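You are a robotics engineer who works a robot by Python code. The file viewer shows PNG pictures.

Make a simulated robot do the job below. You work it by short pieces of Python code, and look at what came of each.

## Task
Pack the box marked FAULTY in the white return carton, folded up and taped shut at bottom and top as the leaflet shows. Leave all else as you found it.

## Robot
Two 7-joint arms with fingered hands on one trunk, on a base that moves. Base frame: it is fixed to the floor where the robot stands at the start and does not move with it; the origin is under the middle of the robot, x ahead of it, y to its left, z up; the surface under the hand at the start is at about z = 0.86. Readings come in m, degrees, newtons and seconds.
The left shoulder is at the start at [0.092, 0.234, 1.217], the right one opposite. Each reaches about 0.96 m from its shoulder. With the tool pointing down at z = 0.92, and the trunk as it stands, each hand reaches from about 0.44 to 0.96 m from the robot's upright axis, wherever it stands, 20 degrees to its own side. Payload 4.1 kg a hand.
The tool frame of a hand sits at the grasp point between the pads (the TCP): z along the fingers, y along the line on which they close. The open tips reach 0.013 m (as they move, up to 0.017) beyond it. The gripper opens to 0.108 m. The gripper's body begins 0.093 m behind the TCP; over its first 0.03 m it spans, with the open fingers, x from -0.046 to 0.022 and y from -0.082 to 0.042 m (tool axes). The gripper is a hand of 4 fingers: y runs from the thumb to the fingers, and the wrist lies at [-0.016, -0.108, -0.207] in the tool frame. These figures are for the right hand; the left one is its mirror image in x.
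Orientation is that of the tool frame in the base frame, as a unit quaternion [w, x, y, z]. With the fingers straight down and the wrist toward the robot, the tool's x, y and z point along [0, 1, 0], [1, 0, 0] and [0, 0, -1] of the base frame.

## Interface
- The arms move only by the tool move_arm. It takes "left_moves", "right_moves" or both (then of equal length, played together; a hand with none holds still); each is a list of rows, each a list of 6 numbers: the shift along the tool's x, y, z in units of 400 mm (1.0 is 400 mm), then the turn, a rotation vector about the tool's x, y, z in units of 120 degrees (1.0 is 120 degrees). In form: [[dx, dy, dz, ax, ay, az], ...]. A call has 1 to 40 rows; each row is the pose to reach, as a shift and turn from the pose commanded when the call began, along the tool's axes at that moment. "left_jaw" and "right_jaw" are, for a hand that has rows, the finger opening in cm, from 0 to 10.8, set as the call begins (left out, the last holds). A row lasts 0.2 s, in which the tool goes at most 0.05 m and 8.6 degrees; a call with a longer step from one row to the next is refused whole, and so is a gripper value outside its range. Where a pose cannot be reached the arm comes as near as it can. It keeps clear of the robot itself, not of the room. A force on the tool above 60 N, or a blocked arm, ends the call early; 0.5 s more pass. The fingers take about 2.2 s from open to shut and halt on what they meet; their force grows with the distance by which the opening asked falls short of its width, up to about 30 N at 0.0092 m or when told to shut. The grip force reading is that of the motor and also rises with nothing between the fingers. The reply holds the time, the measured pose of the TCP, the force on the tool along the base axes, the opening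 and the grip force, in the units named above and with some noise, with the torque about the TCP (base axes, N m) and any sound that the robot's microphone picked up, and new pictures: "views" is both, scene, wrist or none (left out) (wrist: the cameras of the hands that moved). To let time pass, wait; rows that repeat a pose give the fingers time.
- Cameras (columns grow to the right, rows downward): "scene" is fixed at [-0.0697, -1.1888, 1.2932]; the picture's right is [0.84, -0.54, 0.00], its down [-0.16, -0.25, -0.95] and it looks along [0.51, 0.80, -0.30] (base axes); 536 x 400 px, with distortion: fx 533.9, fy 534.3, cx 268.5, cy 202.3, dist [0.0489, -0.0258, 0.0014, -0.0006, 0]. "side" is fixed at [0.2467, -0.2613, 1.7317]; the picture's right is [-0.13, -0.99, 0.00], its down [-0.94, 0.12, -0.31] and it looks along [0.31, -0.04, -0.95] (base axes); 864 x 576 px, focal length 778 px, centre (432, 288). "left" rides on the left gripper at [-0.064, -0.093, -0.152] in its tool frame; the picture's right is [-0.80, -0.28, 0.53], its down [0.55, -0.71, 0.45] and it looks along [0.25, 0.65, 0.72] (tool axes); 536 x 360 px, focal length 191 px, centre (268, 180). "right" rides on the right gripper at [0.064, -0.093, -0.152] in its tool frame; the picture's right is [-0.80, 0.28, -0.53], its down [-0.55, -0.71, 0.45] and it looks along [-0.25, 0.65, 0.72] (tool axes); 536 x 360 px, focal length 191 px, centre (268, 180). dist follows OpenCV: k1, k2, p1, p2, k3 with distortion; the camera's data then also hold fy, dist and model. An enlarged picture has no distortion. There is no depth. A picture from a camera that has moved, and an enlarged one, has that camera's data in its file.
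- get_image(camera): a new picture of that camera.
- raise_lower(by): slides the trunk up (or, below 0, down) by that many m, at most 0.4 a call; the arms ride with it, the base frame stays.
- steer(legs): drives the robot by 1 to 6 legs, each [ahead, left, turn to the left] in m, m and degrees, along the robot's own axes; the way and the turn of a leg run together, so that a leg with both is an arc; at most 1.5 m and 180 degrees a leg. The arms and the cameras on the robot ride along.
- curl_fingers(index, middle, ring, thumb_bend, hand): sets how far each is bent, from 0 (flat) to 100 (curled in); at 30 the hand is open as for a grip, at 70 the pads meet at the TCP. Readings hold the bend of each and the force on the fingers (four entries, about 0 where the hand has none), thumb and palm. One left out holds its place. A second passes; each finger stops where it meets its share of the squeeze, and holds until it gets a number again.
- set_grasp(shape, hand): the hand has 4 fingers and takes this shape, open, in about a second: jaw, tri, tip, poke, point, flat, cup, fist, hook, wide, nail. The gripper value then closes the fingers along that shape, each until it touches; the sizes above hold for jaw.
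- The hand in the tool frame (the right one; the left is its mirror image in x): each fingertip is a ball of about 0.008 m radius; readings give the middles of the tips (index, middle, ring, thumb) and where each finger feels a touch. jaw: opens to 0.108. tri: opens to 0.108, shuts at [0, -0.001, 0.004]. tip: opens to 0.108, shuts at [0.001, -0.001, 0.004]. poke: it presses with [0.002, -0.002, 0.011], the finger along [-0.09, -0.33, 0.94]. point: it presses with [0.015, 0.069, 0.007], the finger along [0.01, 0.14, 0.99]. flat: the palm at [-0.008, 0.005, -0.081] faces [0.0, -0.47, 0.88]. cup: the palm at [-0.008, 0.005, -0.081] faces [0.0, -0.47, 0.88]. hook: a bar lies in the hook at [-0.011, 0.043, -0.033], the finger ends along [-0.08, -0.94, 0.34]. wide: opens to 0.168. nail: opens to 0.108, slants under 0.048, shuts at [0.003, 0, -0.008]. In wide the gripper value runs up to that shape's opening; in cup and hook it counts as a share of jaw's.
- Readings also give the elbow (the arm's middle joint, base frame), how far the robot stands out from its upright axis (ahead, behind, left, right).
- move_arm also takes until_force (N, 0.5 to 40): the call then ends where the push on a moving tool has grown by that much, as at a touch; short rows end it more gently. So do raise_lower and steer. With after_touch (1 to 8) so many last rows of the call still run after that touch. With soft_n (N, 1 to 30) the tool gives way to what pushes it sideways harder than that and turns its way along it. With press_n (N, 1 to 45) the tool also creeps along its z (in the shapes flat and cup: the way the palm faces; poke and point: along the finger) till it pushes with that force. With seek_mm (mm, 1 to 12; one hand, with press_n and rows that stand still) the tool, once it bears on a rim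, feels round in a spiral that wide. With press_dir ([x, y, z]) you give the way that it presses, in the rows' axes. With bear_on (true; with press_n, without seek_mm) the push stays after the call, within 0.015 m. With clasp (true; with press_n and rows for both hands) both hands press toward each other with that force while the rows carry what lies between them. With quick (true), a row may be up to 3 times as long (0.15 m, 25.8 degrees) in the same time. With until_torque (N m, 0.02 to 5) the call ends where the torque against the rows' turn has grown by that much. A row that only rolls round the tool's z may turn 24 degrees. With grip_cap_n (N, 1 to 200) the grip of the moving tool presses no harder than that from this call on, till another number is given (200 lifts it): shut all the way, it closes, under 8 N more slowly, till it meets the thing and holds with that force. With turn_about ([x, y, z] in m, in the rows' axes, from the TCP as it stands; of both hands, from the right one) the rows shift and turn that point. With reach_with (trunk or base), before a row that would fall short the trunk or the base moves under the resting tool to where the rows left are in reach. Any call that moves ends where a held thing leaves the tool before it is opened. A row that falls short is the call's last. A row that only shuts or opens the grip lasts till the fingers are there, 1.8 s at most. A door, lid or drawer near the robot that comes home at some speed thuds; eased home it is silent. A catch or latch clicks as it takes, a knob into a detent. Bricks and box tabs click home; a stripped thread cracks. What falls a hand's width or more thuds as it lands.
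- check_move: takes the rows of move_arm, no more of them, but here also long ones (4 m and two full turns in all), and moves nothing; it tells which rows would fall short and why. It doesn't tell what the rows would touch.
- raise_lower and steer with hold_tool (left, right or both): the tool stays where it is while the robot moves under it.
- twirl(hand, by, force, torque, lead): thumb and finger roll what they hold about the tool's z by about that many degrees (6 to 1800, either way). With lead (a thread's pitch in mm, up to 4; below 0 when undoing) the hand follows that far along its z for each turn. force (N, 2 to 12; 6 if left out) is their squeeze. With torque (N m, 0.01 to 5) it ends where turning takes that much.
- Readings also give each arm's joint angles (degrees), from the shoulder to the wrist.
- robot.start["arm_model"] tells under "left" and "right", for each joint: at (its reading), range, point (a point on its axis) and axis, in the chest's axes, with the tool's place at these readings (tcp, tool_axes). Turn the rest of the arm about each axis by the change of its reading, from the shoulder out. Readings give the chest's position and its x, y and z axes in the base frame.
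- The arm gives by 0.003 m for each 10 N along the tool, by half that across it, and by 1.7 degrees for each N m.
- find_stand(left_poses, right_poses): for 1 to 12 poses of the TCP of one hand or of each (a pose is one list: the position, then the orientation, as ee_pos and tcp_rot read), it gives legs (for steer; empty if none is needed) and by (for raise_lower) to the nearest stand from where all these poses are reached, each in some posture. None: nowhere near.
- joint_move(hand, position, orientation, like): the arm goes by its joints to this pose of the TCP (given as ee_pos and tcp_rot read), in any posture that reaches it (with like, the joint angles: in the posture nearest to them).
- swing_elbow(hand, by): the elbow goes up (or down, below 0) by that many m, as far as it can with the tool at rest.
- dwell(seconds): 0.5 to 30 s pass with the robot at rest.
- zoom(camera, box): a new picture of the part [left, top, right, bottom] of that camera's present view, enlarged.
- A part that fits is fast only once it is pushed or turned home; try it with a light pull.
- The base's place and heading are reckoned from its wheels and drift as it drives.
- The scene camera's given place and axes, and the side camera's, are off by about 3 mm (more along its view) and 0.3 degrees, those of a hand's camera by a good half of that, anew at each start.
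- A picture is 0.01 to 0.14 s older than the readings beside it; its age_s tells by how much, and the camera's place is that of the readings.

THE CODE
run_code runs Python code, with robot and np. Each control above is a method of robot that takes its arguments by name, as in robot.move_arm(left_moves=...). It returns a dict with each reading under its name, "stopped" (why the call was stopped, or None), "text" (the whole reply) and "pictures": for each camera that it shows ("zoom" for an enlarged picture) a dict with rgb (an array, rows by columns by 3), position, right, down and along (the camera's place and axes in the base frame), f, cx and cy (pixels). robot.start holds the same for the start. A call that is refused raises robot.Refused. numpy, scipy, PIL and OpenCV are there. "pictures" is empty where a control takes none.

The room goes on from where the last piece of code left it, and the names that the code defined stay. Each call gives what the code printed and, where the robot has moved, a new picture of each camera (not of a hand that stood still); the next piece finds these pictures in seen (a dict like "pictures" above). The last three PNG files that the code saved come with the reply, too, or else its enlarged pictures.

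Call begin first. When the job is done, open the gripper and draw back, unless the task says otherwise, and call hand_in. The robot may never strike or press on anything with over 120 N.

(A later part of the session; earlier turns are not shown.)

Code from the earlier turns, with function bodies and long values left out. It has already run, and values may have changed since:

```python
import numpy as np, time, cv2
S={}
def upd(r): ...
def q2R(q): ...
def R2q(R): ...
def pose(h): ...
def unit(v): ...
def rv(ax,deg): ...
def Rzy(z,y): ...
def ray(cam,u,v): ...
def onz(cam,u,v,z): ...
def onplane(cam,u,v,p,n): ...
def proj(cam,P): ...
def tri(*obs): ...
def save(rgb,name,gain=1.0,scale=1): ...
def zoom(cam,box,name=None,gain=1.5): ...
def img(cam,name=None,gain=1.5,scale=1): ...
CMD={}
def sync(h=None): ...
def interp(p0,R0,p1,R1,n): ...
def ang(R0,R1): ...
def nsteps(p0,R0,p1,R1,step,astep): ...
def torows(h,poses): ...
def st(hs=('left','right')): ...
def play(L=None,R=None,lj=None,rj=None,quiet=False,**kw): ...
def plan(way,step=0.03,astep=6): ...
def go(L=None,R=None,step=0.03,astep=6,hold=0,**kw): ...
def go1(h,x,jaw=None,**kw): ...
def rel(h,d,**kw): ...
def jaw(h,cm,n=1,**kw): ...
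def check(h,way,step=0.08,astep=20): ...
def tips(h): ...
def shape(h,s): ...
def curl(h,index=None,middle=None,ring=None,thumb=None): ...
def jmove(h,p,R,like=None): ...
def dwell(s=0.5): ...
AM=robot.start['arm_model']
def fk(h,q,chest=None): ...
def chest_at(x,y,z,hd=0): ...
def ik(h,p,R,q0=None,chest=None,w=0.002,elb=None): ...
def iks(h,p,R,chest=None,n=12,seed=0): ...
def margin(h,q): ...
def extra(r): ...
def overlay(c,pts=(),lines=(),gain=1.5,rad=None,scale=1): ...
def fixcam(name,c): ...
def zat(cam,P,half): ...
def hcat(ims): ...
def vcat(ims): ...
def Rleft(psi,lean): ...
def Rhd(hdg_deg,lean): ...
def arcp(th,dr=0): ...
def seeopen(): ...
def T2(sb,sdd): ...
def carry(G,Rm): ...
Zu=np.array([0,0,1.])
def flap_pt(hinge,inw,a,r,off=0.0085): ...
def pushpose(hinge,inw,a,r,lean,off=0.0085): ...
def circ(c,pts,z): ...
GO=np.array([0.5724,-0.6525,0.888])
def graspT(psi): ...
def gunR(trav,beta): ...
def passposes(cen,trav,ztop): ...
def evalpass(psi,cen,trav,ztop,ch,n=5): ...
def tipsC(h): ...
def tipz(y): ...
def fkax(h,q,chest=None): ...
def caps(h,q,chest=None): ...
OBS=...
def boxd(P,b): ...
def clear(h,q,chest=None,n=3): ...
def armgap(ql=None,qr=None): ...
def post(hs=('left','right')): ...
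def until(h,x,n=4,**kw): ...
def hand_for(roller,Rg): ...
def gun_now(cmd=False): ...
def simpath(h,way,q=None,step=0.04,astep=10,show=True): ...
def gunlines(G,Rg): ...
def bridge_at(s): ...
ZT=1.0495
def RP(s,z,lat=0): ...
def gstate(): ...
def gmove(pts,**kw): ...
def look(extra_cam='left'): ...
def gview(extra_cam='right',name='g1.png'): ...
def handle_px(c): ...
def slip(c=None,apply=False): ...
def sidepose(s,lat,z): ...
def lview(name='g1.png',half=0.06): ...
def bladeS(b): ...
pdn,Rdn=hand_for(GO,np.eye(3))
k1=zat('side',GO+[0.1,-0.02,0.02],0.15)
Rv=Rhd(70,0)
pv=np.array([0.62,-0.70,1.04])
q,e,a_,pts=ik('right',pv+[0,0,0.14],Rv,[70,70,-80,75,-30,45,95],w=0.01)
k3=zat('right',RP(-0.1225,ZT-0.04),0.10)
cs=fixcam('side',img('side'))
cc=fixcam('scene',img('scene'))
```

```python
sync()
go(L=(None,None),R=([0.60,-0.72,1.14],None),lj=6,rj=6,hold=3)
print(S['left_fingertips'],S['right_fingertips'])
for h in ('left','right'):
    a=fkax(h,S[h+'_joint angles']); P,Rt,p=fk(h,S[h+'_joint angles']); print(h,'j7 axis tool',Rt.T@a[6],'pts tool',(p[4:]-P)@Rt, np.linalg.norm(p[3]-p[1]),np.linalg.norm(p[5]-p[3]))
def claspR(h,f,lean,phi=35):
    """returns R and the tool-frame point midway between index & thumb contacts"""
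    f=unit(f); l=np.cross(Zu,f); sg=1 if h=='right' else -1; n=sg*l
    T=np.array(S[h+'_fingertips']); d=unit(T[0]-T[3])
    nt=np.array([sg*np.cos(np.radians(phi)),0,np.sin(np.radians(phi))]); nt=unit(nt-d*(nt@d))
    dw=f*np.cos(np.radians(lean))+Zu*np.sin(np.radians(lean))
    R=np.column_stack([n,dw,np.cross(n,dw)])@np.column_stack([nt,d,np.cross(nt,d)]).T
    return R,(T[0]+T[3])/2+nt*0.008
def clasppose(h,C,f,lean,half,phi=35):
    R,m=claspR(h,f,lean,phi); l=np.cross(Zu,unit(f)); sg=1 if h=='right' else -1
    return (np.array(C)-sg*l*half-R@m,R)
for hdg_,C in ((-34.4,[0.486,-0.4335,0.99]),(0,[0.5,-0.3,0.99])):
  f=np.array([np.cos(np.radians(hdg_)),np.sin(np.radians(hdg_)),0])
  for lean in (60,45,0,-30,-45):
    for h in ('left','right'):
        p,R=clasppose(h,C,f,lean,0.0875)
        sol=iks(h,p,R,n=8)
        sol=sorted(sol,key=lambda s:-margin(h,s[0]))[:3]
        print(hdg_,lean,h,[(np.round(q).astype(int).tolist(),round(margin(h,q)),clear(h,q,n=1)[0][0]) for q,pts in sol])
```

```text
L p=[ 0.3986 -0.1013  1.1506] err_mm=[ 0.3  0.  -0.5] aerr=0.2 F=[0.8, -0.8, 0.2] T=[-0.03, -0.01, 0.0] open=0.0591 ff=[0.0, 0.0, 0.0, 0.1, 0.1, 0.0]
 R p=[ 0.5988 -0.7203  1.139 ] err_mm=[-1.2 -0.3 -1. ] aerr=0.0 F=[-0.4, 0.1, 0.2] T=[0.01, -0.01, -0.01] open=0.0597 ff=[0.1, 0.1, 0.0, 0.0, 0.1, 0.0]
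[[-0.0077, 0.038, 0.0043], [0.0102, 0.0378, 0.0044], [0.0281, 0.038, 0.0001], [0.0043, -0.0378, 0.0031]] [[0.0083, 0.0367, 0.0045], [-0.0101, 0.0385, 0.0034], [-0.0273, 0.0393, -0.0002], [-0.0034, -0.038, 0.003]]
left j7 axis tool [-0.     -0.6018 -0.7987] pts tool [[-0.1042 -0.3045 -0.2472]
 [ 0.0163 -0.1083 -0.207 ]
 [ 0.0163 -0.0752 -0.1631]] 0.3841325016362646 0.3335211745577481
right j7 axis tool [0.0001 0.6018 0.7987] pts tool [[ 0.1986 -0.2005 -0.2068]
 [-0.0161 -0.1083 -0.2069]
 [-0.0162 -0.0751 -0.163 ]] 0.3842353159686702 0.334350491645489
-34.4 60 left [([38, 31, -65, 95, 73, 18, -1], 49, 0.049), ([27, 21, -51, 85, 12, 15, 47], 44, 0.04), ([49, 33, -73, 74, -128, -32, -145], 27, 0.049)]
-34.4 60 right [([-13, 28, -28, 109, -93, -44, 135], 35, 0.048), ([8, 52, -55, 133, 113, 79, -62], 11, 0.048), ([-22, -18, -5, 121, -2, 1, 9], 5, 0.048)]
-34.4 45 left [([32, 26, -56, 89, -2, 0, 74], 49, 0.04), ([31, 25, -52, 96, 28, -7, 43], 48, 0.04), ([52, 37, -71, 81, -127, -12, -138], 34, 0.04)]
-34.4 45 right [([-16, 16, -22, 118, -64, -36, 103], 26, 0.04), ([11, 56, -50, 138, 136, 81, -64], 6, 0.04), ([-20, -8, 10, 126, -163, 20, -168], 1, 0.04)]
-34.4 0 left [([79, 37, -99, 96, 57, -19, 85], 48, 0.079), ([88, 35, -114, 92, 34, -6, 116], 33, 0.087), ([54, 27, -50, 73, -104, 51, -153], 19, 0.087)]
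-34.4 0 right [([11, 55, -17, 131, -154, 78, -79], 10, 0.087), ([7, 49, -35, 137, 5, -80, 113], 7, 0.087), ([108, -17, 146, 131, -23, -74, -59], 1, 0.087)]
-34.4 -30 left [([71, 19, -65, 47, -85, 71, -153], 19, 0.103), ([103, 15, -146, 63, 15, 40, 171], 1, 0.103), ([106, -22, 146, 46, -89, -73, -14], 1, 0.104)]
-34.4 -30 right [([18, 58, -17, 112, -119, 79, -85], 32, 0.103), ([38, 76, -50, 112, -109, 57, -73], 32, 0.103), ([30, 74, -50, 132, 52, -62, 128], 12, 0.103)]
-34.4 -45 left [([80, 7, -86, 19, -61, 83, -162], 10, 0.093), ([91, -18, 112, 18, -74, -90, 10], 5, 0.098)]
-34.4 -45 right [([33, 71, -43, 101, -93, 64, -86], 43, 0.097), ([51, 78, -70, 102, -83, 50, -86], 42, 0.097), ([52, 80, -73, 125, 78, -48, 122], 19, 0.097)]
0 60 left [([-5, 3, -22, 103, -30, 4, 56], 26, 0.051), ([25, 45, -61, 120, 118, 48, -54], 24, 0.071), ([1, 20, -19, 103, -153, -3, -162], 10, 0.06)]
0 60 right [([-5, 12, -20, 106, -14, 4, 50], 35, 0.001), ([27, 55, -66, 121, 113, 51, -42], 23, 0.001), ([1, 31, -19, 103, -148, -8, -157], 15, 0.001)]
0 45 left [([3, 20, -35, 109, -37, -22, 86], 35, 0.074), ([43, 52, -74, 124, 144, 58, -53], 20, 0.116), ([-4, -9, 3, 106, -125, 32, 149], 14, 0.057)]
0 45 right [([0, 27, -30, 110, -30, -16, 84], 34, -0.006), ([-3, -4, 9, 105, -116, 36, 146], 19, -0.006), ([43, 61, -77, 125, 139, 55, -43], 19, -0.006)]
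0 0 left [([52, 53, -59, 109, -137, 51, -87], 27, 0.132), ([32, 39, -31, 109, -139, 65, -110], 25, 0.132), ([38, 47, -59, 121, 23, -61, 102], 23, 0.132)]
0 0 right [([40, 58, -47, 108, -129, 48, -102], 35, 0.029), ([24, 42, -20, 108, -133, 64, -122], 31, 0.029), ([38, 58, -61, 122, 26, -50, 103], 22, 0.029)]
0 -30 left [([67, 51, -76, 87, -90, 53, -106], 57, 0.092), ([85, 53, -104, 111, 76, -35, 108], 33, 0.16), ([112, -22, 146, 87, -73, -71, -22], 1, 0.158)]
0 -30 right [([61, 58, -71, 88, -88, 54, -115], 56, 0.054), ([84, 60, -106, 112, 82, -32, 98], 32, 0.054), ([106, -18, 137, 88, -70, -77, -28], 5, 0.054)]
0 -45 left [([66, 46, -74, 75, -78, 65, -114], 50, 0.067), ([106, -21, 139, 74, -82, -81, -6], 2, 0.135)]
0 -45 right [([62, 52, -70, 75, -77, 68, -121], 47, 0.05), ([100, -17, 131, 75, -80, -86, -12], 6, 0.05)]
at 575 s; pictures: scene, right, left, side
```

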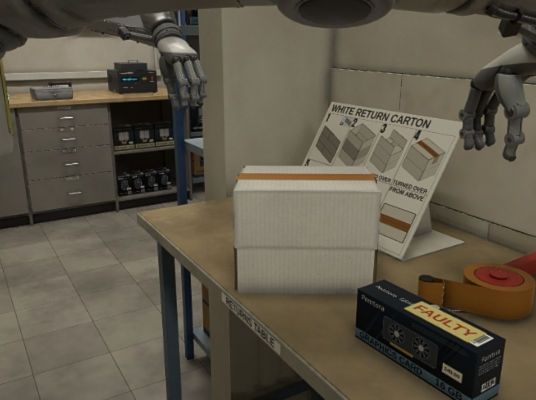

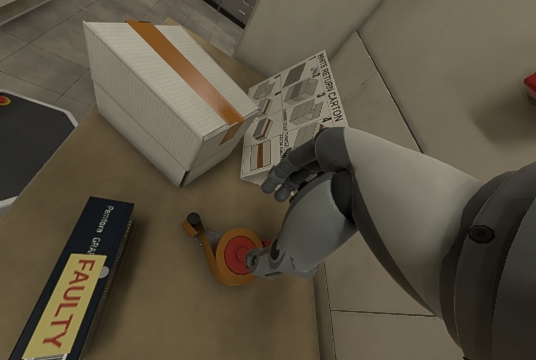

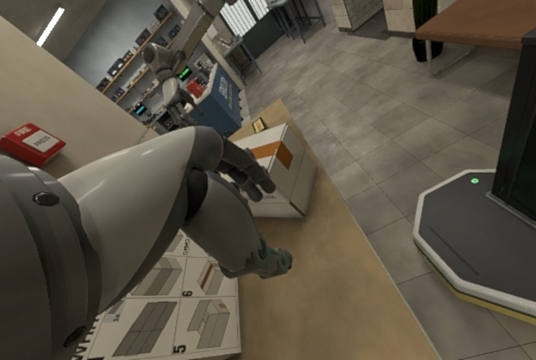

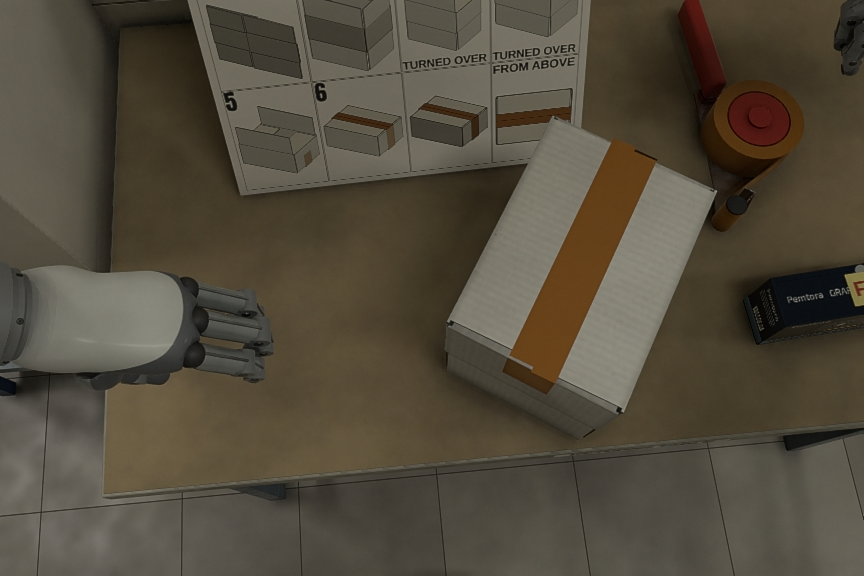

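```python
def hv(d): return np.array([np.cos(np.radians(d)),np.sin(np.radians(d)),0])
OBS['gun']=(np.array([0.72,-0.70,0.888]),np.eye(3),np.array([0.16,0.065,0.03]))
cart=OBS.pop('carton')
def turnpath(h,C0,h0,C1,h1,l0,phi,zl,n=10,half=0.0875):
    out=[clasppose(h,C0,hv(h0),l0,half,phi)]
    for u in np.linspace(0,1,n+1):
        C=np.array(C0)*(1-u)+np.array(C1)*u; C[2]=zl
        out.append(clasppose(h,C,hv(h0*(1-u)+h1*u),l0-90*u,half,phi))
    out.append(clasppose(h,C1,hv(h1),l0-90,half,phi)); return out
def simposes(h,poses,q,w=0.02):
    Q=[];cl=(9,);em=0
    for p,R in poses:
        q,e,a,pts=ik(h,p,R,q,w=w); q,e,a,pts=ik(h,p,R,q,w=0.003); Q.append(q); cl=min(cl,clear(h,q,n=1)[0]); em=max(em,e)
    Q=np.array(Q); return Q,cl,em
for name,(C0,h0,C1,h1) in {'s1':([0.486,-0.4335,0.99],-34.4,[0.50,-0.30,0.9825],-10),'s2':([0.50,-0.30,0.9825],-10,[0.486,-0.4335,0.92],-34.4)}.items():
  for phi in (35,50,65):
   for l0 in (60,45):
    for h in ('left','right'):
        ps=turnpath(h,C0,h0,C1,h1,l0,phi,1.05)
        for q0,pts in sorted(iks(h,*ps[-1],n=6),key=lambda s:-margin(h,s[0]))[:1]:
            Q,cl,em=simposes(h,ps[::-1],q0)
            print(name,phi,l0,h[0],np.round(Q[-1]).astype(int).tolist(),'->',np.round(Q[0]).astype(int).tolist(),'m',round(min(margin(h,q) for q in Q)),'j6',round(np.abs(Q[:,5]).min()),'dq',round(np.abs(np.diff(Q,axis=0)).max()),cl,round(em,3))
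```

```text
s1 35 60 l [49, 33, -73, 74, -128, -32, -145] -> [64, 46, -71, 78, -86, 58, -124] m 27 j6 7 dq 15 (0.063, 'wrist', 'table') 0.0
s1 35 60 r [-22, -1, 5, 117, -162, -4, -171] -> [61, 60, -74, 96, -96, 51, -96] m 1 j6 4 dq 81 (0.102, 'wrist', 'table') 0.001
s1 35 45 l [52, 37, -71, 81, -127, -12, -138] -> [67, 40, -73, 64, -76, 71, -129] m 34 j6 4 dq 14 (0.057, 'fore', 'pillar') 0.0
s1 35 45 r [-20, -8, 10, 126, -163, 20, -168] -> [60, 56, -71, 84, -80, 62, -107] m 1 j6 20 dq 72 (0.137, 'wrist', 'table') 0.003
s1 50 60 l [65, 29, -100, 58, -119, -56, -126] -> [47, 43, -48, 79, -91, 61, -125] m 1 j6 0 dq 46 (0.043, 'wrist', 'table') 0.013
s1 50 60 r [-19, 18, -2, 111, -151, -13, -160] -> [43, 60, -55, 97, -98, 46, -96] m 12 j6 1 dq 25 (0.086, 'wrist', 'table') 0.0
s1 50 45 l [70, 33, -102, 67, -118, -41, -117] -> [56, 42, -61, 68, -76, 67, -124] m 1 j6 13 dq 53 (0.041, 'fore', 'pillar') 0.011
s1 50 45 r [-20, 12, 4, 119, -150, 9, -156] -> [47, 57, -58, 88, -83, 55, -102] m 12 j6 9 dq 25 (0.116, 'wrist', 'table') 0.0
s1 65 60 l [67, 19, -107, 38, -123, -74, -104] -> [35, 38, -34, 79, -91, 60, -126] m 1 j6 17 dq 75 (0.019, 'wrist', 'table') 0.026
s1 65 60 r [-13, 37, -15, 102, -139, -29, -151] -> [37, 62, -55, 98, -93, 30, -96] m 21 j6 4 dq 24 (0.057, 'j6', 'table') 0.0
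s1 65 45 l [41, 32, -58, 85, -90, 4, -171] -> [45, 42, -49, 72, -78, 63, -120] m 1 j6 4 dq 14 (0.024, 'j6', 'pillar') 0.035
s1 65 45 r [-16, 32, -8, 109, -137, -11, -146] -> [37, 59, -53, 92, -81, 43, -98] m 21 j6 1 dq 22 (0.085, 'j6', 'table') 0.0
s2 35 60 l [12, 33, -31, 96, -145, -12, -155] -> [67, 14, -65, 39, -86, 67, -159] m 13 j6 0 dq 22 (0.057, 'wrist', 'table') 0.0
s2 35 60 r [-7, 17, -11, 107, -155, -4, -164] -> [38, 72, -59, 107, -115, 49, -72] m 1 j6 4 dq 71 (0.057, 'j6', 'table') 0.0
s2 35 45 l [9, 27, -37, 105, -23, -13, 81] -> [75, 3, -67, 33, 95, -80, 35] m 26 j6 13 dq 21 (0.059, 'j6', 'table') 0.0
s2 35 45 r [-7, 12, -5, 115, -157, 21, -160] -> [36, 69, -56, 96, -92, 53, -89] m 1 j6 21 dq 35 (0.089, 'wrist', 'box') 0.0
s2 50 60 l [31, 46, -59, 85, -129, -35, -144] -> [60, 14, -52, 36, -86, 69, -161] m 1 j6 7 dq 37 (0.035, 'wrist', 'table') 0.001
s2 50 60 r [2, 34, -25, 99, -143, -19, -154] -> [7, 56, -19, 108, -122, 54, -82] m 15 j6 6 dq 21 (0.02, 'j6', 'box') 0.0
s2 50 45 l [12, 31, -39, 102, 7, 1, 65] -> [62, -3, -19, 36, 56, -92, 37] m 20 j6 1 dq 49 (0.057, 'j6', 'table') 0.0
s2 50 45 r [-1, 31, -17, 106, -142, 3, -148] -> [22, 69, -44, 100, -96, 43, -83] m 17 j6 3 dq 20 (0.036, 'j6', 'box') 0.0
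s2 65 60 l [52, 46, -92, 71, -118, -61, -130] -> [53, 12, -40, 34, -85, 70, -162] m 1 j6 6 dq 51 (0.011, 'wrist', 'table') 0.018
s2 65 60 r [19, 49, -51, 88, -129, -42, -144] -> [-5, 44, -7, 108, -123, 46, -89] m 20 j6 3 dq 20 (-0.035, 'j6', 'box') 0.0
s2 65 45 l [53, 50, -91, 79, -115, -47, -123] -> [67, 10, -87, 18, -40, 72, -160] m 1 j6 16 dq 54 (0.05, 'wrist', 'table') 0.013
s2 65 45 r [14, 49, -43, 95, -126, -24, -138] -> [0, 50, -13, 102, -108, 50, -85] m 23 j6 3 dq 17 (-0.021, 'j6', 'box') 0.0
at 575 s; pictures: none, as the robot has not moved
```

```python
print(S['chest position'])
for name,(C0,h0,C1,h1) in {'s1':([0.486,-0.4335,0.99],-34.4,[0.51,-0.28,0.9825],-5),'s2':([0.51,-0.28,0.9825],-5,[0.50,-0.36,0.92],-15)}.items():
  for phi in (25,35,45):
   for l0 in (70,60,50):
    for h in ('left','right'):
        ps=turnpath(h,C0,h0,C1,h1,l0,phi,1.05)
        q0,e,a,pts=ik(h,*ps[0],[5,25,-35,105,-20,0,70])
        Q,cl,em=simposes(h,ps,q0)
        print(name,phi,l0,h[0],np.round(Q[0]).astype(int).tolist(),'->',np.round(Q[-1]).astype(int).tolist(),'m',round(min(margin(h,q) for q in Q)),'j6',round(np.abs(Q[:,5]).min()),'dq',round(np.abs(np.diff(Q,axis=0)).max()),cl,round(em,3))
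```

```text
[-0.0915, -0.2668, 1.3186]
s1 25 70 l [19, 12, -43, 85, 11, 19, 29] -> [62, 51, -73, 110, 61, -61, 92] m 24 j6 6 dq 15 (0.025, 'j6', 'table') 0.0
s1 25 70 r [-6, 31, -39, 104, -96, -64, 130] -> [56, 54, -70, 117, 54, -66, 103] m 10 j6 51 dq 30 (0.064, 'j6', 'table') 0.0
s1 25 60 l [19, 13, -42, 87, -9, 7, 52] -> [69, 49, -78, 103, 77, -62, 86] m 26 j6 1 dq 14 (0.037, 'j6', 'table') 0.0
s1 25 60 r [-11, 24, -31, 110, -88, -53, 120] -> [65, 54, -76, 111, 71, -63, 98] m 9 j6 51 dq 35 (0.081, 'j6', 'table') 0.0
s1 25 50 l [24, 19, -48, 91, -16, -5, 70] -> [73, 46, -80, 94, 92, -66, 79] m 28 j6 5 dq 13 (0.058, 'j6', 'table') 0.0
s1 25 50 r [-13, 18, -28, 116, -73, -49, 104] -> [70, 52, -79, 103, 87, -64, 91] m 8 j6 49 dq 44 (0.101, 'j6', 'table') 0.0
s1 35 70 l [28, 19, -53, 80, 21, 28, 35] -> [52, 51, -63, 111, 61, -58, 90] m 25 j6 4 dq 15 (0.016, 'j6', 'table') 0.0
s1 35 70 r [-20, 12, -17, 126, 79, 26, -59] -> [114, 35, -146, 110, 163, 12, 43] m 1 j6 5 dq 51 (0.078, 'wrist', 'table') 0.012
s1 35 60 l [25, 18, -47, 82, -4, 17, 60] -> [61, 51, -70, 105, 77, -58, 87] m 27 j6 4 dq 13 (0.024, 'j6', 'table') 0.0
s1 35 60 r [-11, 32, -32, 109, -90, -49, 135] -> [53, 55, -64, 112, 68, -61, 99] m 8 j6 39 dq 20 (0.081, 'j6', 'table') 0.0
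s1 35 50 l [29, 23, -52, 86, -7, 6, 73] -> [66, 48, -73, 96, 91, -63, 81] m 29 j6 1 dq 12 (0.049, 'j6', 'table') 0.0
s1 35 50 r [-17, 14, -19, 115, -77, -30, 113] -> [61, 54, -70, 105, 84, -61, 95] m 7 j6 30 dq 20 (0.098, 'j6', 'table') 0.0
s1 45 70 l [33, 20, -57, 69, 13, 41, 51] -> [44, 50, -54, 110, 62, -55, 88] m 27 j6 5 dq 14 (-0.008, 'j6', 'table') 0.0
s1 45 70 r [-21, 6, -13, 120, 41, 16, -17] -> [33, 48, -44, 117, 51, -62, 96] m 11 j6 1 dq 42 (0.07, 'wrist', 'table') 0.0
s1 45 60 l [30, 20, -51, 73, -2, 30, 69] -> [53, 51, -62, 105, 77, -55, 87] m 29 j6 2 dq 12 (0.008, 'j6', 'table') 0.0
s1 45 60 r [-21, -7, -7, 120, 4, 3, 18] -> [41, 52, -51, 113, 65, -61, 99] m 10 j6 1 dq 39 (0.092, 'wrist', 'table') 0.0
s1 45 50 l [33, 25, -56, 79, -2, 19, 78] -> [58, 50, -65, 98, 90, -59, 84] m 31 j6 0 dq 11 (0.034, 'j6', 'table') 0.0
s1 45 50 r [-20, -4, -4, 114, -58, -1, 89] -> [50, 54, -59, 108, 80, -59, 97] m 8 j6 1 dq 22 (0.094, 'j6', 'table') 0.0
s2 25 70 l [-4, 6, -23, 106, 27, 8, -6] -> [62, 36, -76, 97, 60, -58, 82] m 22 j6 2 dq 32 (0.034, 'wrist', 'table') 0.0
s2 25 70 r [-9, 3, -18, 115, 67, 6, -50] -> [38, 57, -60, 119, 43, -67, 105] m 10 j6 2 dq 69 (0.04, 'wrist', 'table') 0.0
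s2 25 60 l [-4, 2, -20, 103, -24, 0, 45] -> [68, 34, -80, 89, 76, -60, 76] m 21 j6 0 dq 18 (0.052, 'j6', 'table') 0.0
s2 25 60 r [-10, -8, -16, 106, -24, 0, 35] -> [48, 60, -69, 114, 60, -62, 103] m 11 j6 0 dq 48 (0.071, 'j6', 'table') 0.0
s2 25 50 l [2, 17, -30, 105, -43, -17, 81] -> [72, 29, -81, 79, 90, -66, 68] m 20 j6 17 dq 15 (0.052, 'j6', 'table') 0.0
s2 25 50 r [-2, 16, -30, 107, -59, -24, 93] -> [57, 60, -75, 107, 78, -60, 97] m 12 j6 24 dq 22 (0.051, 'j6', 'table') 0.0
s2 35 70 l [0, 13, -26, 99, 8, 16, 25] -> [55, 37, -69, 97, 62, -54, 80] m 23 j6 5 dq 15 (0.021, 'wrist', 'table') 0.0
s2 35 70 r [-6, 8, -23, 107, 24, 12, 1] -> [25, 53, -45, 118, 41, -64, 100] m 10 j6 1 dq 31 (0.029, 'wrist', 'table') 0.0
s2 35 60 l [0, 12, -24, 101, -13, 5, 49] -> [62, 36, -73, 90, 77, -57, 76] m 23 j6 5 dq 14 (0.041, 'j6', 'table') 0.0
s2 35 60 r [-7, 3, -19, 106, -12, 2, 38] -> [34, 57, -53, 115, 57, -62, 101] m 11 j6 2 dq 19 (0.062, 'wrist', 'table') 0.0
s2 35 50 l [3, 19, -29, 104, -26, -8, 72] -> [66, 32, -75, 81, 90, -63, 70] m 22 j6 8 dq 14 (0.051, 'j6', 'table') 0.0
s2 35 50 r [-4, 13, -24, 106, -44, -10, 83] -> [45, 60, -63, 109, 74, -58, 99] m 12 j6 10 dq 15 (0.047, 'j6', 'table') 0.0
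s2 45 70 l [4, 18, -28, 92, -1, 25, 44] -> [49, 37, -62, 96, 65, -50, 77] m 26 j6 3 dq 13 (-0.001, 'j6', 'table') 0.0
s2 45 70 r [-3, 14, -25, 100, 8, 20, 29] -> [16, 47, -34, 118, 41, -60, 95] m 12 j6 3 dq 20 (0.013, 'wrist', 'table') 0.0
s2 45 60 l [4, 19, -28, 97, -9, 13, 58] -> [55, 37, -66, 91, 78, -54, 75] m 25 j6 3 dq 14 (0.018, 'j6', 'table') 0.0
s2 45 60 r [-4, 12, -22, 103, -7, 8, 47] -> [23, 52, -40, 115, 55, -60, 98] m 12 j6 2 dq 16 (0.042, 'fore', 'table') 0.0
s2 45 50 l [5, 23, -31, 101, -13, 1, 71] -> [60, 34, -68, 82, 90, -60, 72] m 25 j6 1 dq 14 (0.04, 'j6', 'table') 0.0
s2 45 50 r [-3, 16, -24, 105, -23, -3, 72] -> [32, 57, -48, 110, 70, -58, 99] m 13 j6 3 dq 15 (0.046, 'j6', 'table') 0.0
at 575 s; pictures: none, as the robot has not moved
```

```python
OBS['carton']=(np.array([0.4861,-0.4335,0.955]),rv([0,0,1],-34.4),np.array([0.123,0.089,0.096]))
def jsim(h,q1,n=12):
    q0=np.array(S[h+'_joint angles']); w=(9,); zs=[]
    for u in np.linspace(0,1,n):
        q=q0+(q1-q0)*u; w=min(w,clear(h,q,n=1)[0]); P,R,_=fk(h,q); zs.append(P)
    zs=np.array(zs); d=min((round(float(boxd(zs,b).min()),3),k) for k,b in OBS.items())
    print(h,'jsim',np.round(q1).astype(int).tolist(),w,'tcp',d)
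C0=np.array([0.4861,-0.4335,0.992]); H0=-34.4; L0=55
PRE={}
for h,like in (('left',[27,21,-50,85,-5,10,65]),('right',[-11,25,-28,112,-80,-40,120])):
    p,R=clasppose(h,C0+[0,0,0.11],hv(H0),L0,0.0875+0.06)
    q,e,a,pts=ik(h,p,R,like); print(p,e); jsim(h,q); PRE[h]=(p,R,q)
print(armgap(PRE['left'][2],PRE['right'][2]))
```

```text
[ 0.5743 -0.3012  1.1028] 5.4905279691727075e-08
left jsim [36, 33, -50, 95, 3, 4, 73] (0.101, 'j6', 'pillar') tcp (0.087, 'carton')
[ 0.3949 -0.5646  1.1031] 1.1852980718786462e-05
right jsim [-17, 33, -21, 133, -62, -45, 105] (-0.027, 'wrist', 'carton') tcp (-0.051, 'carton')
(0.313, 'cam', 'cam')
at 575 s; pictures: none, as the robot has not moved
```

```python
pm=np.array([0.50,-0.70,1.20]); Rm=Rhd(-10,35)
q,e,a,pts=ik('right',pm,Rm,[10,40,-30,110,-40,-30,100]); print(e); jsim('right',q)
q0=np.array(S['right_joint angles'])
for u in np.linspace(0,1,7): print(fk('right',q0+(q-q0)*u)[0])
simpath('right',[(pm,Rm),PRE['right'][:2]],step=0.05,astep=12)
```

```text
1.6659624749449454e-05
right jsim [15, 96, -33, 132, 1, -52, 99] (0.205, 'cam', 'carton') tcp (0.156, 'carton')
[ 0.5967 -0.7176  1.1442]
[ 0.6194 -0.6872  1.1269]
[ 0.6294 -0.6722  1.1367]
[ 0.6238 -0.673   1.1589]
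[ 0.6007 -0.6831  1.1809]
[ 0.5594 -0.6939  1.195 ]
[ 0.5 -0.7  1.2]
0 [72, 78, -83, 61, -35, 62, 100] 0.0 [ 0.2  -0.82  1.37] (0.289, 'cam', 'carton')
1 [69, 85, -82, 74, -35, 48, 108] 0.0 [ 0.16 -0.85  1.38] (0.284, 'cam', 'carton')
2 [67, 91, -82, 85, -35, 34, 115] 0.0 [ 0.12 -0.86  1.39] (0.279, 'cam', 'carton')
3 [69, 97, -87, 95, -36, 20, 123] 0.0 [ 0.09 -0.87  1.41] (0.272, 'cam', 'carton')
4 [88, 101, -110, 103, -42, 5, 136] 0.0 [ 0.07 -0.86  1.44] (0.263, 'cam', 'carton')
5 [84, 104, -109, 118, -8, -17, 106] 0.0 [ 0.05 -0.87  1.43] (0.252, 'cam', 'carton')
6 [75, 105, -101, 125, -9, -33, 111] 0.0 [ 0.04 -0.87  1.43] (0.241, 'cam', 'carton')
7 [70, 104, -97, 132, -9, -49, 116] 0.0 [ 0.04 -0.87  1.43] (0.231, 'cam', 'carton')
8 [58, 101, -94, 136, -24, -60, 131] 0.0 [ 0.05 -0.87  1.4 ] (0.198, 'cam', 'carton')
9 [43, 95, -85, 138, -36, -73, 138] 0.0 [ 0.07 -0.88  1.35] (0.165, 'cam', 'carton')
10 [21, 82, -69, 138, -47, -81, 136] 0.0 [ 0.06 -0.87  1.26] (0.132, 'cam', 'carton')
11 [5, 66, -55, 134, -62, -79, 132] 0.0 [ 0.02 -0.84  1.14] (0.112, 'cam', 'carton')
worst (0.112, 'cam', 'carton') margin 6
at 575 s; pictures: none, as the robot has not moved
```

```python
jmove('right',pm,Rm,like=[-5,50,-15,130,-30,-45,90])
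jsim('right',PRE['right'][2]); post()
jmove('left',*PRE['left'][:2],like=PRE['left'][2]); post()
```

```text
R p=[ 0.5012 -0.7013  1.1997] err_mm=[ 1.2 -1.3 -0.3] aerr=0.2 F=[-0.6, 0.5, -0.4] T=[0.01, -0.01, -0.02] open=0.0597 ff=[0.0, 0.0, 0.0, 0.1, 0.0, 0.0]
right jsim [-17, 33, -21, 133, -62, -45, 105] (0.115, 'cam', 'carton') tcp (0.09, 'carton')
    left [69, 78, -75, 110, -46, 48, 116] elb [0.192, 0.2932, 1.3657] [(0.107, 'j6', 'pillar'), (0.115, 'fore', 'pillar')]
    right [6, 82, -15, 133, 8, -58, 80] elb [0.0244, -0.8796, 1.2562] [(0.233, 'cam', 'carton'), (0.239, 'j6', 'carton')]
 L p=[ 0.574  -0.3018  1.1017] err_mm=[-0.3 -0.6 -1.1] aerr=0.2 F=[0.4, 0.7, 0.1] T=[0.03, 0.0, 0.01] open=0.0595 ff=[0.0, 0.1, 0.0, 0.0, 0.1, 0.1]
    left [56, 48, -70, 107, 114, 18, -18] elb [0.284, 0.1852, 1.2003] [(0.114, 'cam', 'carton'), (0.136, 'wrist', 'carton')]
    right [6, 82, -15, 133, 9, -58, 80] elb [0.0217, -0.8827, 1.2626] [(0.233, 'cam', 'carton'), (0.239, 'j6', 'carton')]
at 582 s; pictures: scene, right, left, side
```

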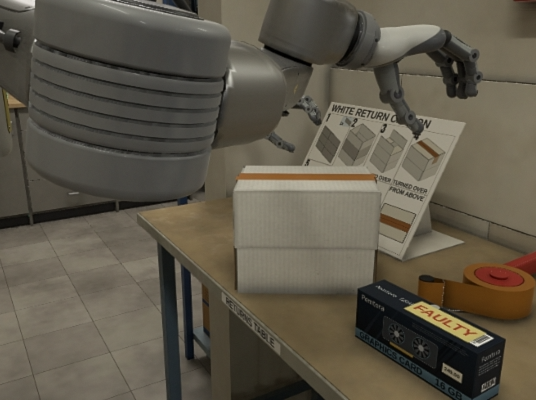

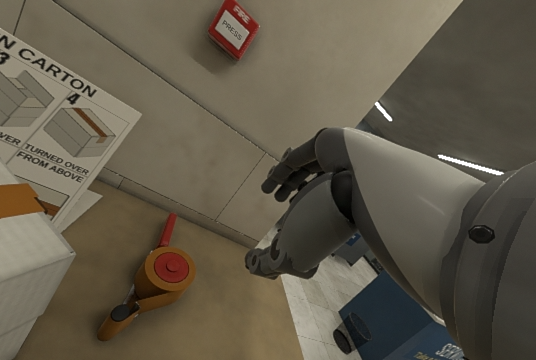

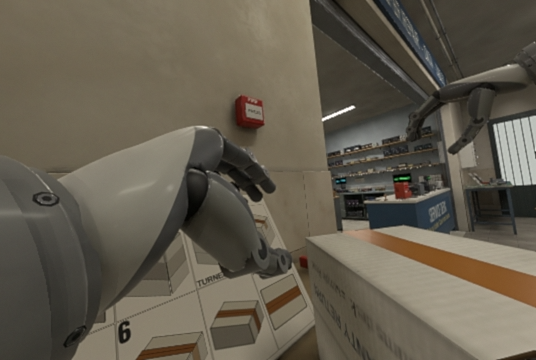

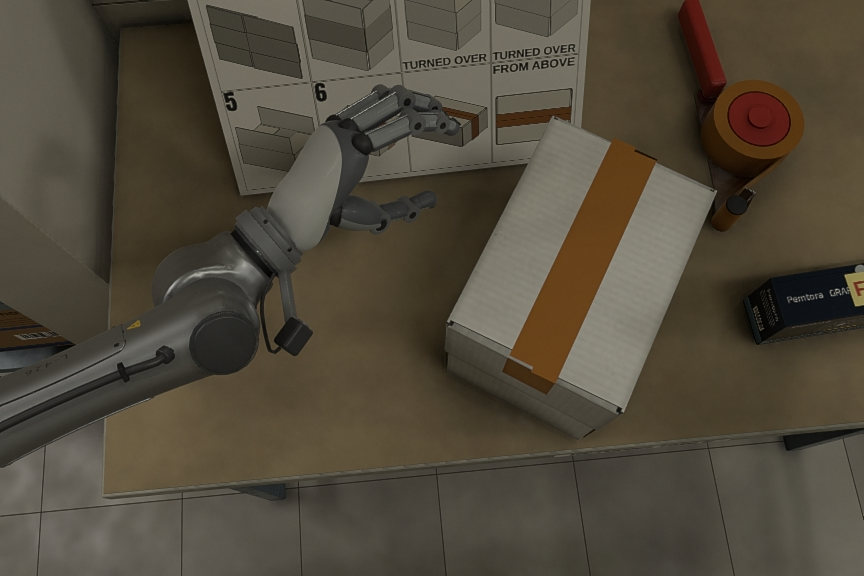

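```python
jmove('right',*PRE['right'][:2],like=PRE['right'][2]); post()
go(L=clasppose('left',C0,hv(H0),L0,0.0875+0.03),R=clasppose('right',C0,hv(H0),L0,0.0875+0.03),step=0.02,hold=1); post()
print(S['chest position'])
for h in ('left','right'):
    T=tips(h); print(h,((T-C0)@hv(H0+90)).round(4),((T-C0)@hv(H0)).round(4),T[:,2])
```

```text
R p=[ 0.3947 -0.5645  1.1038] err_mm=[-0.2  0.1  0.7] aerr=0.1 F=[-1.2, 0.2, -0.4] T=[0.0, 0.0, 0.02] open=0.0597 ff=[0.0, 0.0, 0.1, 0.0, 0.1, 0.1]
    left [56, 47, -70, 106, 114, 17, -18] elb [0.2833, 0.1833, 1.2031] [(0.114, 'cam', 'carton'), (0.136, 'wrist', 'carton')]
    right [9, 68, -61, 135, -62, -83, 133] elb [0.0312, -0.849, 1.1581] [(0.116, 'cam', 'carton'), (0.139, 'wrist', 'carton')]
 L p=[ 0.5584 -0.3247  0.9928] err_mm=[ 1.   1.3 -0. ] aerr=0.1 F=[0.1, 0.2, -0.8] T=[-0.01, -0.02, -0.01] open=0.0595 ff=[0.1, 0.0, 0.0, 0.1, 0.1, 0.1]
 R p=[ 0.4124 -0.54    0.9921] err_mm=[ 0.6 -0.1 -1. ] aerr=0.2 F=[1.1, -0.5, 0.8] T=[0.02, 0.02, -0.01] open=0.0597 ff=[0.0, 0.1, 0.1, 0.0, 0.1, 0.0]
    left [45, 37, -71, 97, 88, 20, -4] elb [0.257, 0.1465, 1.1139] [(0.066, 'cam', 'carton'), (0.087, 'wrist', 'table')]
    right [9, 57, -66, 116, -70, -80, 141] elb [0.0389, -0.8086, 1.0904] [(0.068, 'cam', 'carton'), (0.1, 'wrist', 'carton')]
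[-0.0942, -0.2683, 1.319]
left [0.1272 0.1415 0.1584 0.1271] [ 0.0222  0.0289  0.0329 -0.0219] [1.0234 1.015  1.0089 0.9606]
right [-0.1252 -0.1409 -0.1569 -0.1254] [ 0.0223  0.0297  0.0343 -0.0212] [1.0219 1.0155 1.0099 0.9601]
at 586 s; pictures: scene, right, left, side
```

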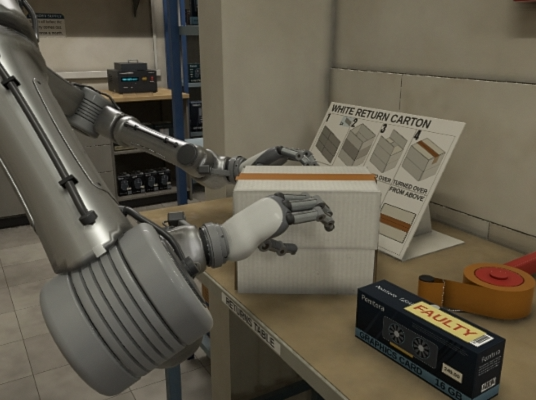

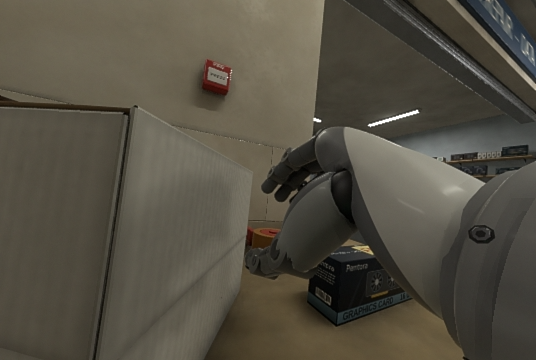

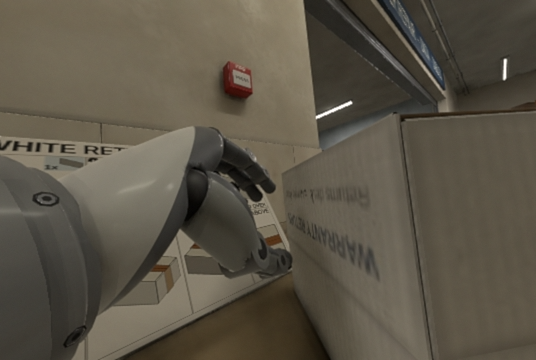

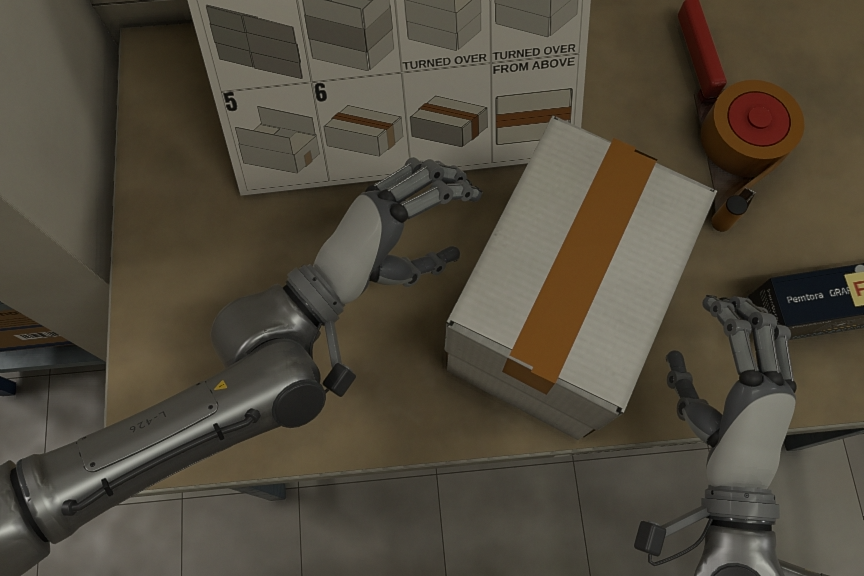

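```python
C0=np.array([0.4861,-0.4335,0.996]); C1=np.array([0.52,-0.28,0.9835]); H1=-3; ZL=1.065
CR={h:claspR(h,hv(0),L0) for h in ('left','right')}
def bodyR(hd,pitch): return rv([0,0,1],hd)@rv([0,1,0],pitch)
def cpose(h,C,hd,pitch,half):
    R,m=CR[h]; B=bodyR(hd,pitch); sg=1 if h=='right' else -1
    return (np.array(C)+B@(np.array([0,-sg*half,0])-R@m),B@R)
def cpath(states,half,step=0.025,astep=5):
    out={'left':[],'right':[]}
    for a,b in zip(states[:-1],states[1:]):
        a=np.r_[a[0],a[1],a[2]]; b=np.r_[b[0],b[1],b[2]]
        n=max(1,int(np.ceil(max(np.linalg.norm(b[:3]-a[:3])/step,np.hypot(b[3]-a[3],b[4]-a[4])/astep))))
        for i in range(1,n+1):
            x=a+(b-a)*i/n
            for h in out: out[h].append(cpose(h,x[:3],x[3],x[4],half))
    return out
up=lambda C,z: np.r_[C[:2],z]
states=[(C0,H0,0),(up(C0,1.04),H0,0),(up(C1,ZL),H1,0),(up(C1,ZL),H1,90),(C1,H1,90)]
o_=cpath(states,0.0875,0.035,6); print(len(o_['left']))
r=robot.check_move(left_moves=torows('left',o_['left']),right_moves=torows('right',o_['right'])); print(r['text'])
OBS.pop('carton')
for h in o_:
    Q,cl,em=simposes(h,o_[h],np.array(S[h+'_joint angles'])); print(h,cl,em); print(np.round(Q[::3]).astype(int))
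```

```text
26
every row is in reach
left fingertips at the last pose, as now bent (base frame): [[0.557, -0.186, 0.962], [0.549, -0.171, 0.955], [0.544, -0.154, 0.951], [0.494, -0.183, 1.006]]
right fingertips at the last pose, as now bent (base frame): [[0.547, -0.377, 0.962], [0.538, -0.392, 0.954], [0.532, -0.408, 0.95], [0.484, -0.374, 1.005]]
left (0.109, 'wrist', 'table') 0.002382107605635493
[[  50   38  -73  101  106   21  -20]
 [  60   48  -86  113  124   41  -28]
 [  59   56  -87  124  134   58  -38]
 [  78   58 -103  128  153   65  -30]
 [ 115   33 -146  125  163   66   18]
 [ 120   36 -146  120  163   38   27]
 [ 124   35 -146  112  163   12   39]
 [  86   57  -93  109   91  -45   92]
 [  68   51  -74  101   87  -59   86]]
right (0.093, 'j6', 'table') 8.012003123428918e-06
[[ -3  42 -44 117 -73 -63 127]
 [-10  18 -22 118 -66 -27 103]
 [  0  21 -26 114 -49 -20  93]
 [ 12  34 -38 119 -27 -37  91]
 [ 25  46 -48 126  -3 -55  98]
 [ 33  48 -44 127  24 -67  94]
 [ 46  54 -50 123  50 -68  99]
 [ 63  58 -64 113  78 -63  97]
 [ 64  56 -71 107  83 -59  94]]
at 586 s; pictures: scene, side
```

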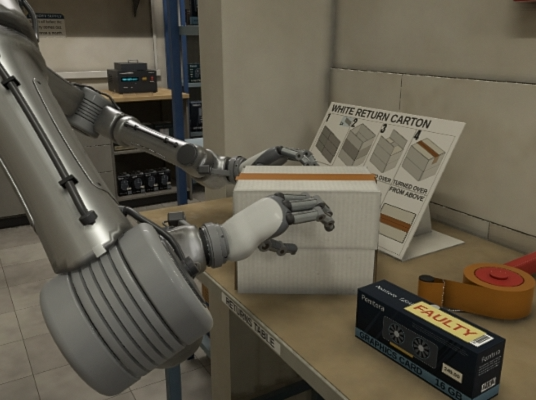

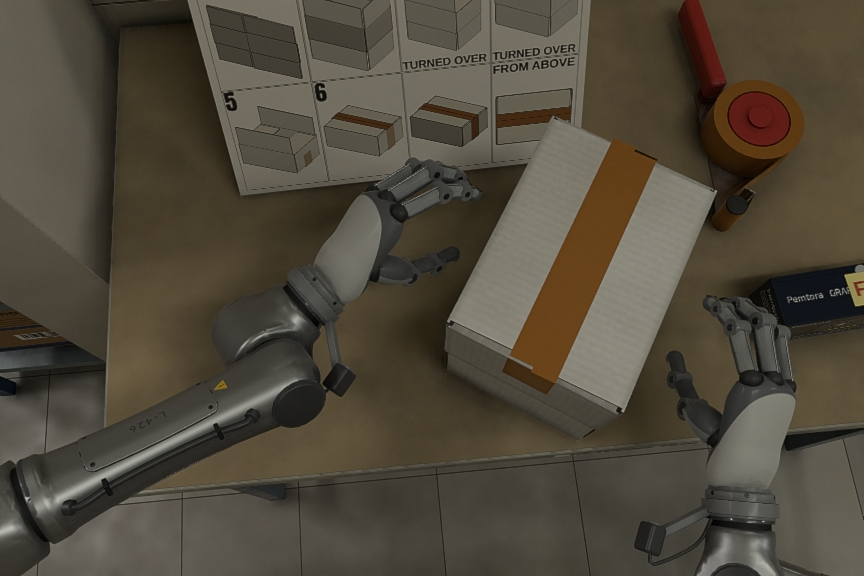

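```python
for nm,states in {'a':[(C0,H0,0),(up(C0,1.04),H0,0),([0.50,-0.37,ZL],H0,20),([0.515,-0.33,ZL],-28,55),(up(C1,ZL),H1,90),(C1,H1,90)],
   'b':[(C0,H0,0),(up(C0,1.05),H0,0),([0.50,-0.40,ZL],H0,35),([0.515,-0.35,ZL],-25,65),(up(C1,ZL),H1,90),(C1,H1,90)]}.items():
  o_=cpath(states,0.0875,0.03,5); print(nm,len(o_['left']))
  r=robot.check_move(left_moves=torows('left',o_['left']),right_moves=torows('right',o_['right'])); print(r['text'].split('\n')[0])
  for h in o_:
    Q,cl,em=simposes(h,o_[h],np.array(S[h+'_joint angles'])); print(h,cl,em); print(np.round(Q[::3]).astype(int))
```

```text
a 26
every row is in reach
left (0.109, 'wrist', 'table') 2.1248993136572354e-05
[[  50   38  -73  101  106   21  -20]
 [  74   46  -95  107  125   31  -13]
 [  92   48 -112  108  135   27    1]
 [ 104   44 -124  107  140   21   13]
 [ 110   41 -130  104  135   10   31]
 [ 114   40 -134  104  127    1   51]
 [  77   54  -81  106   83  -48   81]
 [  72   53  -72  104   89  -61   86]
 [  67   51  -73  101   87  -60   86]]
right (0.103, 'j6', 'table') 4.026637973301288e-05
[[ -3  42 -44 117 -73 -63 127]
 [ -8  19 -30 127 -56 -52  93]
 [  0  11 -31 133 -38 -71  77]
 [  7   5 -24 135 -23 -85  67]
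 [ 15   2 -17 133 -11 -99  66]
 [ 35  50 -44 134  31 -86 117]
 [ 47  57 -51 126  54 -74 112]
 [ 63  59 -65 114  79 -64 100]
 [ 64  56 -71 107  83 -59  94]]
b 26
every row is in reach
left (0.114, 'wrist', 'table') 1.4600692293666782e-05
[[  51   38  -74  102  108   22  -20]
 [  77   43  -98  107  128   33  -14]
 [  96   40 -115  106  139   30    1]
 [ 107   37 -126  104  141   21   18]
 [ 113   35 -132  103  137   11   35]
 [  85   49  -93  102   83  -33   73]
 [  72   50  -72  104   82  -55   78]
 [  72   53  -72  104   89  -61   85]
 [  67   51  -73  101   87  -60   86]]
right (0.106, 'j6', 'table') 2.749492860413463e-05
[[  -2   42  -44  118  -72  -63  126]
 [  -9   22  -28  128  -53  -51   94]
 [  -2   18  -27  135  -33  -70   79]
 [   5    5  -18  138  -19  -86   64]
 [  14    5  -12  136   -5 -101   65]
 [  33   54  -41  135   34  -85  118]
 [  45   59  -49  127   56  -73  112]
 [  63   60  -64  114   79  -64  100]
 [  64   56  -71  107   83  -59   94]]
at 586 s; pictures: scene, side
```

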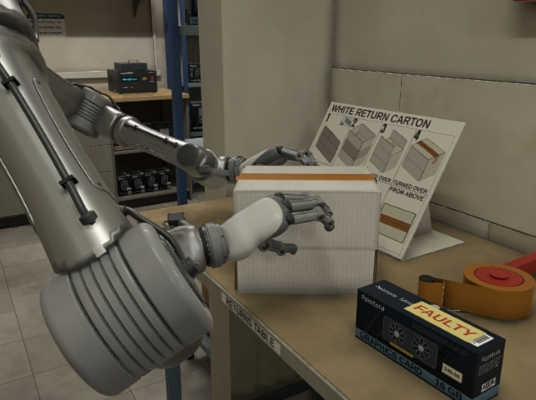

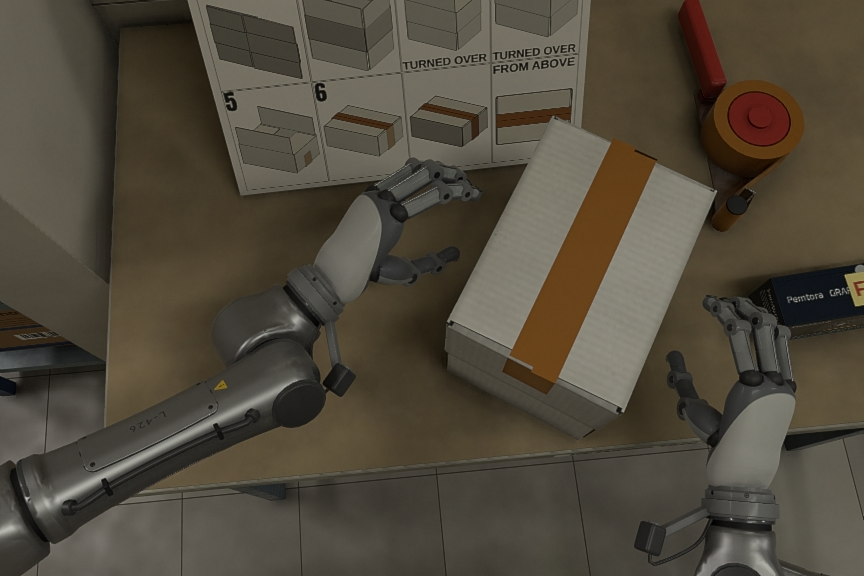

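```python
print({k:v for k,v in S.items() if 'trunk' in k})
DZ=0.14
upd(robot.raise_lower(by=DZ)); sync(); st(); print(S['chest position'])
dz=np.array([0,0,DZ])
states=[(C0,H0,0),(up(C0,1.04),H0,0),([0.505,-0.36,ZL],-30,22),([0.52,-0.32,ZL],-22,55),(up(C1,ZL),H1,90),(C1,H1,90)]
go(L=cpose('left',C0+dz,H0,0,0.0875),R=cpose('right',C0+dz,H0,0,0.0875),quiet=True)
o_=cpath([(np.array(s[0])+dz,s[1],s[2]) for s in states],0.0875,0.03,5)
for i in range(0,len(o_['left']),4):
    t0=S['time']; r=play(o_['left'][i:i+4],o_['right'][i:i+4],quiet=True)
    print(i,round(S['time']-t0,2),[np.round(S[h+'_joint angles']).astype(int).tolist() for h in o_],[round(np.linalg.norm(pose(h)[0]-CMD[h][0])*1000,1) for h in o_],round(S['chest position'][2],3))
    if r['stopped']: break
```

```text
{'trunk travel left (down, up)': [-0.826, 0.114]}
 L p=[ 0.5586 -0.3261  1.1073] err_mm=[0. 0. 0.] aerr=0.0 F=[1.1, 0.8, -0.5] T=[-0.04, -0.01, -0.03] open=0.0595 ff=[0.1, 0.0, 0.0, 0.0, 0.0, 0.1]
 R p=[ 0.4128 -0.5401  1.1074] err_mm=[0. 0. 0.] aerr=0.0 F=[0.7, -0.3, 0.1] T=[0.02, -0.01, -0.03] open=0.0597 ff=[0.0, 0.0, 0.0, 0.1, 0.1, 0.1]
[-0.0925, -0.2674, 1.4313]
0 1.4 [[65, 48, -79, 110, 140, 23, -34], [17, 53, -63, 132, -51, -84, 122]] [np.float64(0.9), np.float64(2.3)] 1.433
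4 1.3 [[91, 54, -103, 111, 160, 22, -22], [25, 48, -58, 139, -24, -89, 116]] [np.float64(2.0), np.float64(1.8)] 1.434
8 1.8 [[112, 46, -125, 108, 165, 13, 1], [31, 49, -48, 140, 7, -89, 115]] [np.float64(1.0), np.float64(1.8)] 1.432
12 1.9 [[121, 40, -136, 104, 165, -2, 21], [37, 49, -39, 134, 38, -87, 110]] [np.float64(3.0), np.float64(1.9)] 1.432
16 1.4 [[120, 41, -135, 102, 150, -18, 50], [46, 48, -36, 120, 66, -87, 100]] [np.float64(2.1), np.float64(1.8)] 1.433
20 2.0 [[109, 44, -128, 101, 133, -24, 67], [46, 44, -39, 109, 72, -86, 91]] [np.float64(0.9), np.float64(1.6)] 1.433
24 0.8 [[107, 43, -128, 100, 132, -22, 68], [44, 43, -40, 108, 69, -84, 89]] [np.float64(1.1), np.float64(2.4)] 1.433
at 600 s; pictures: scene, right, left, side
```

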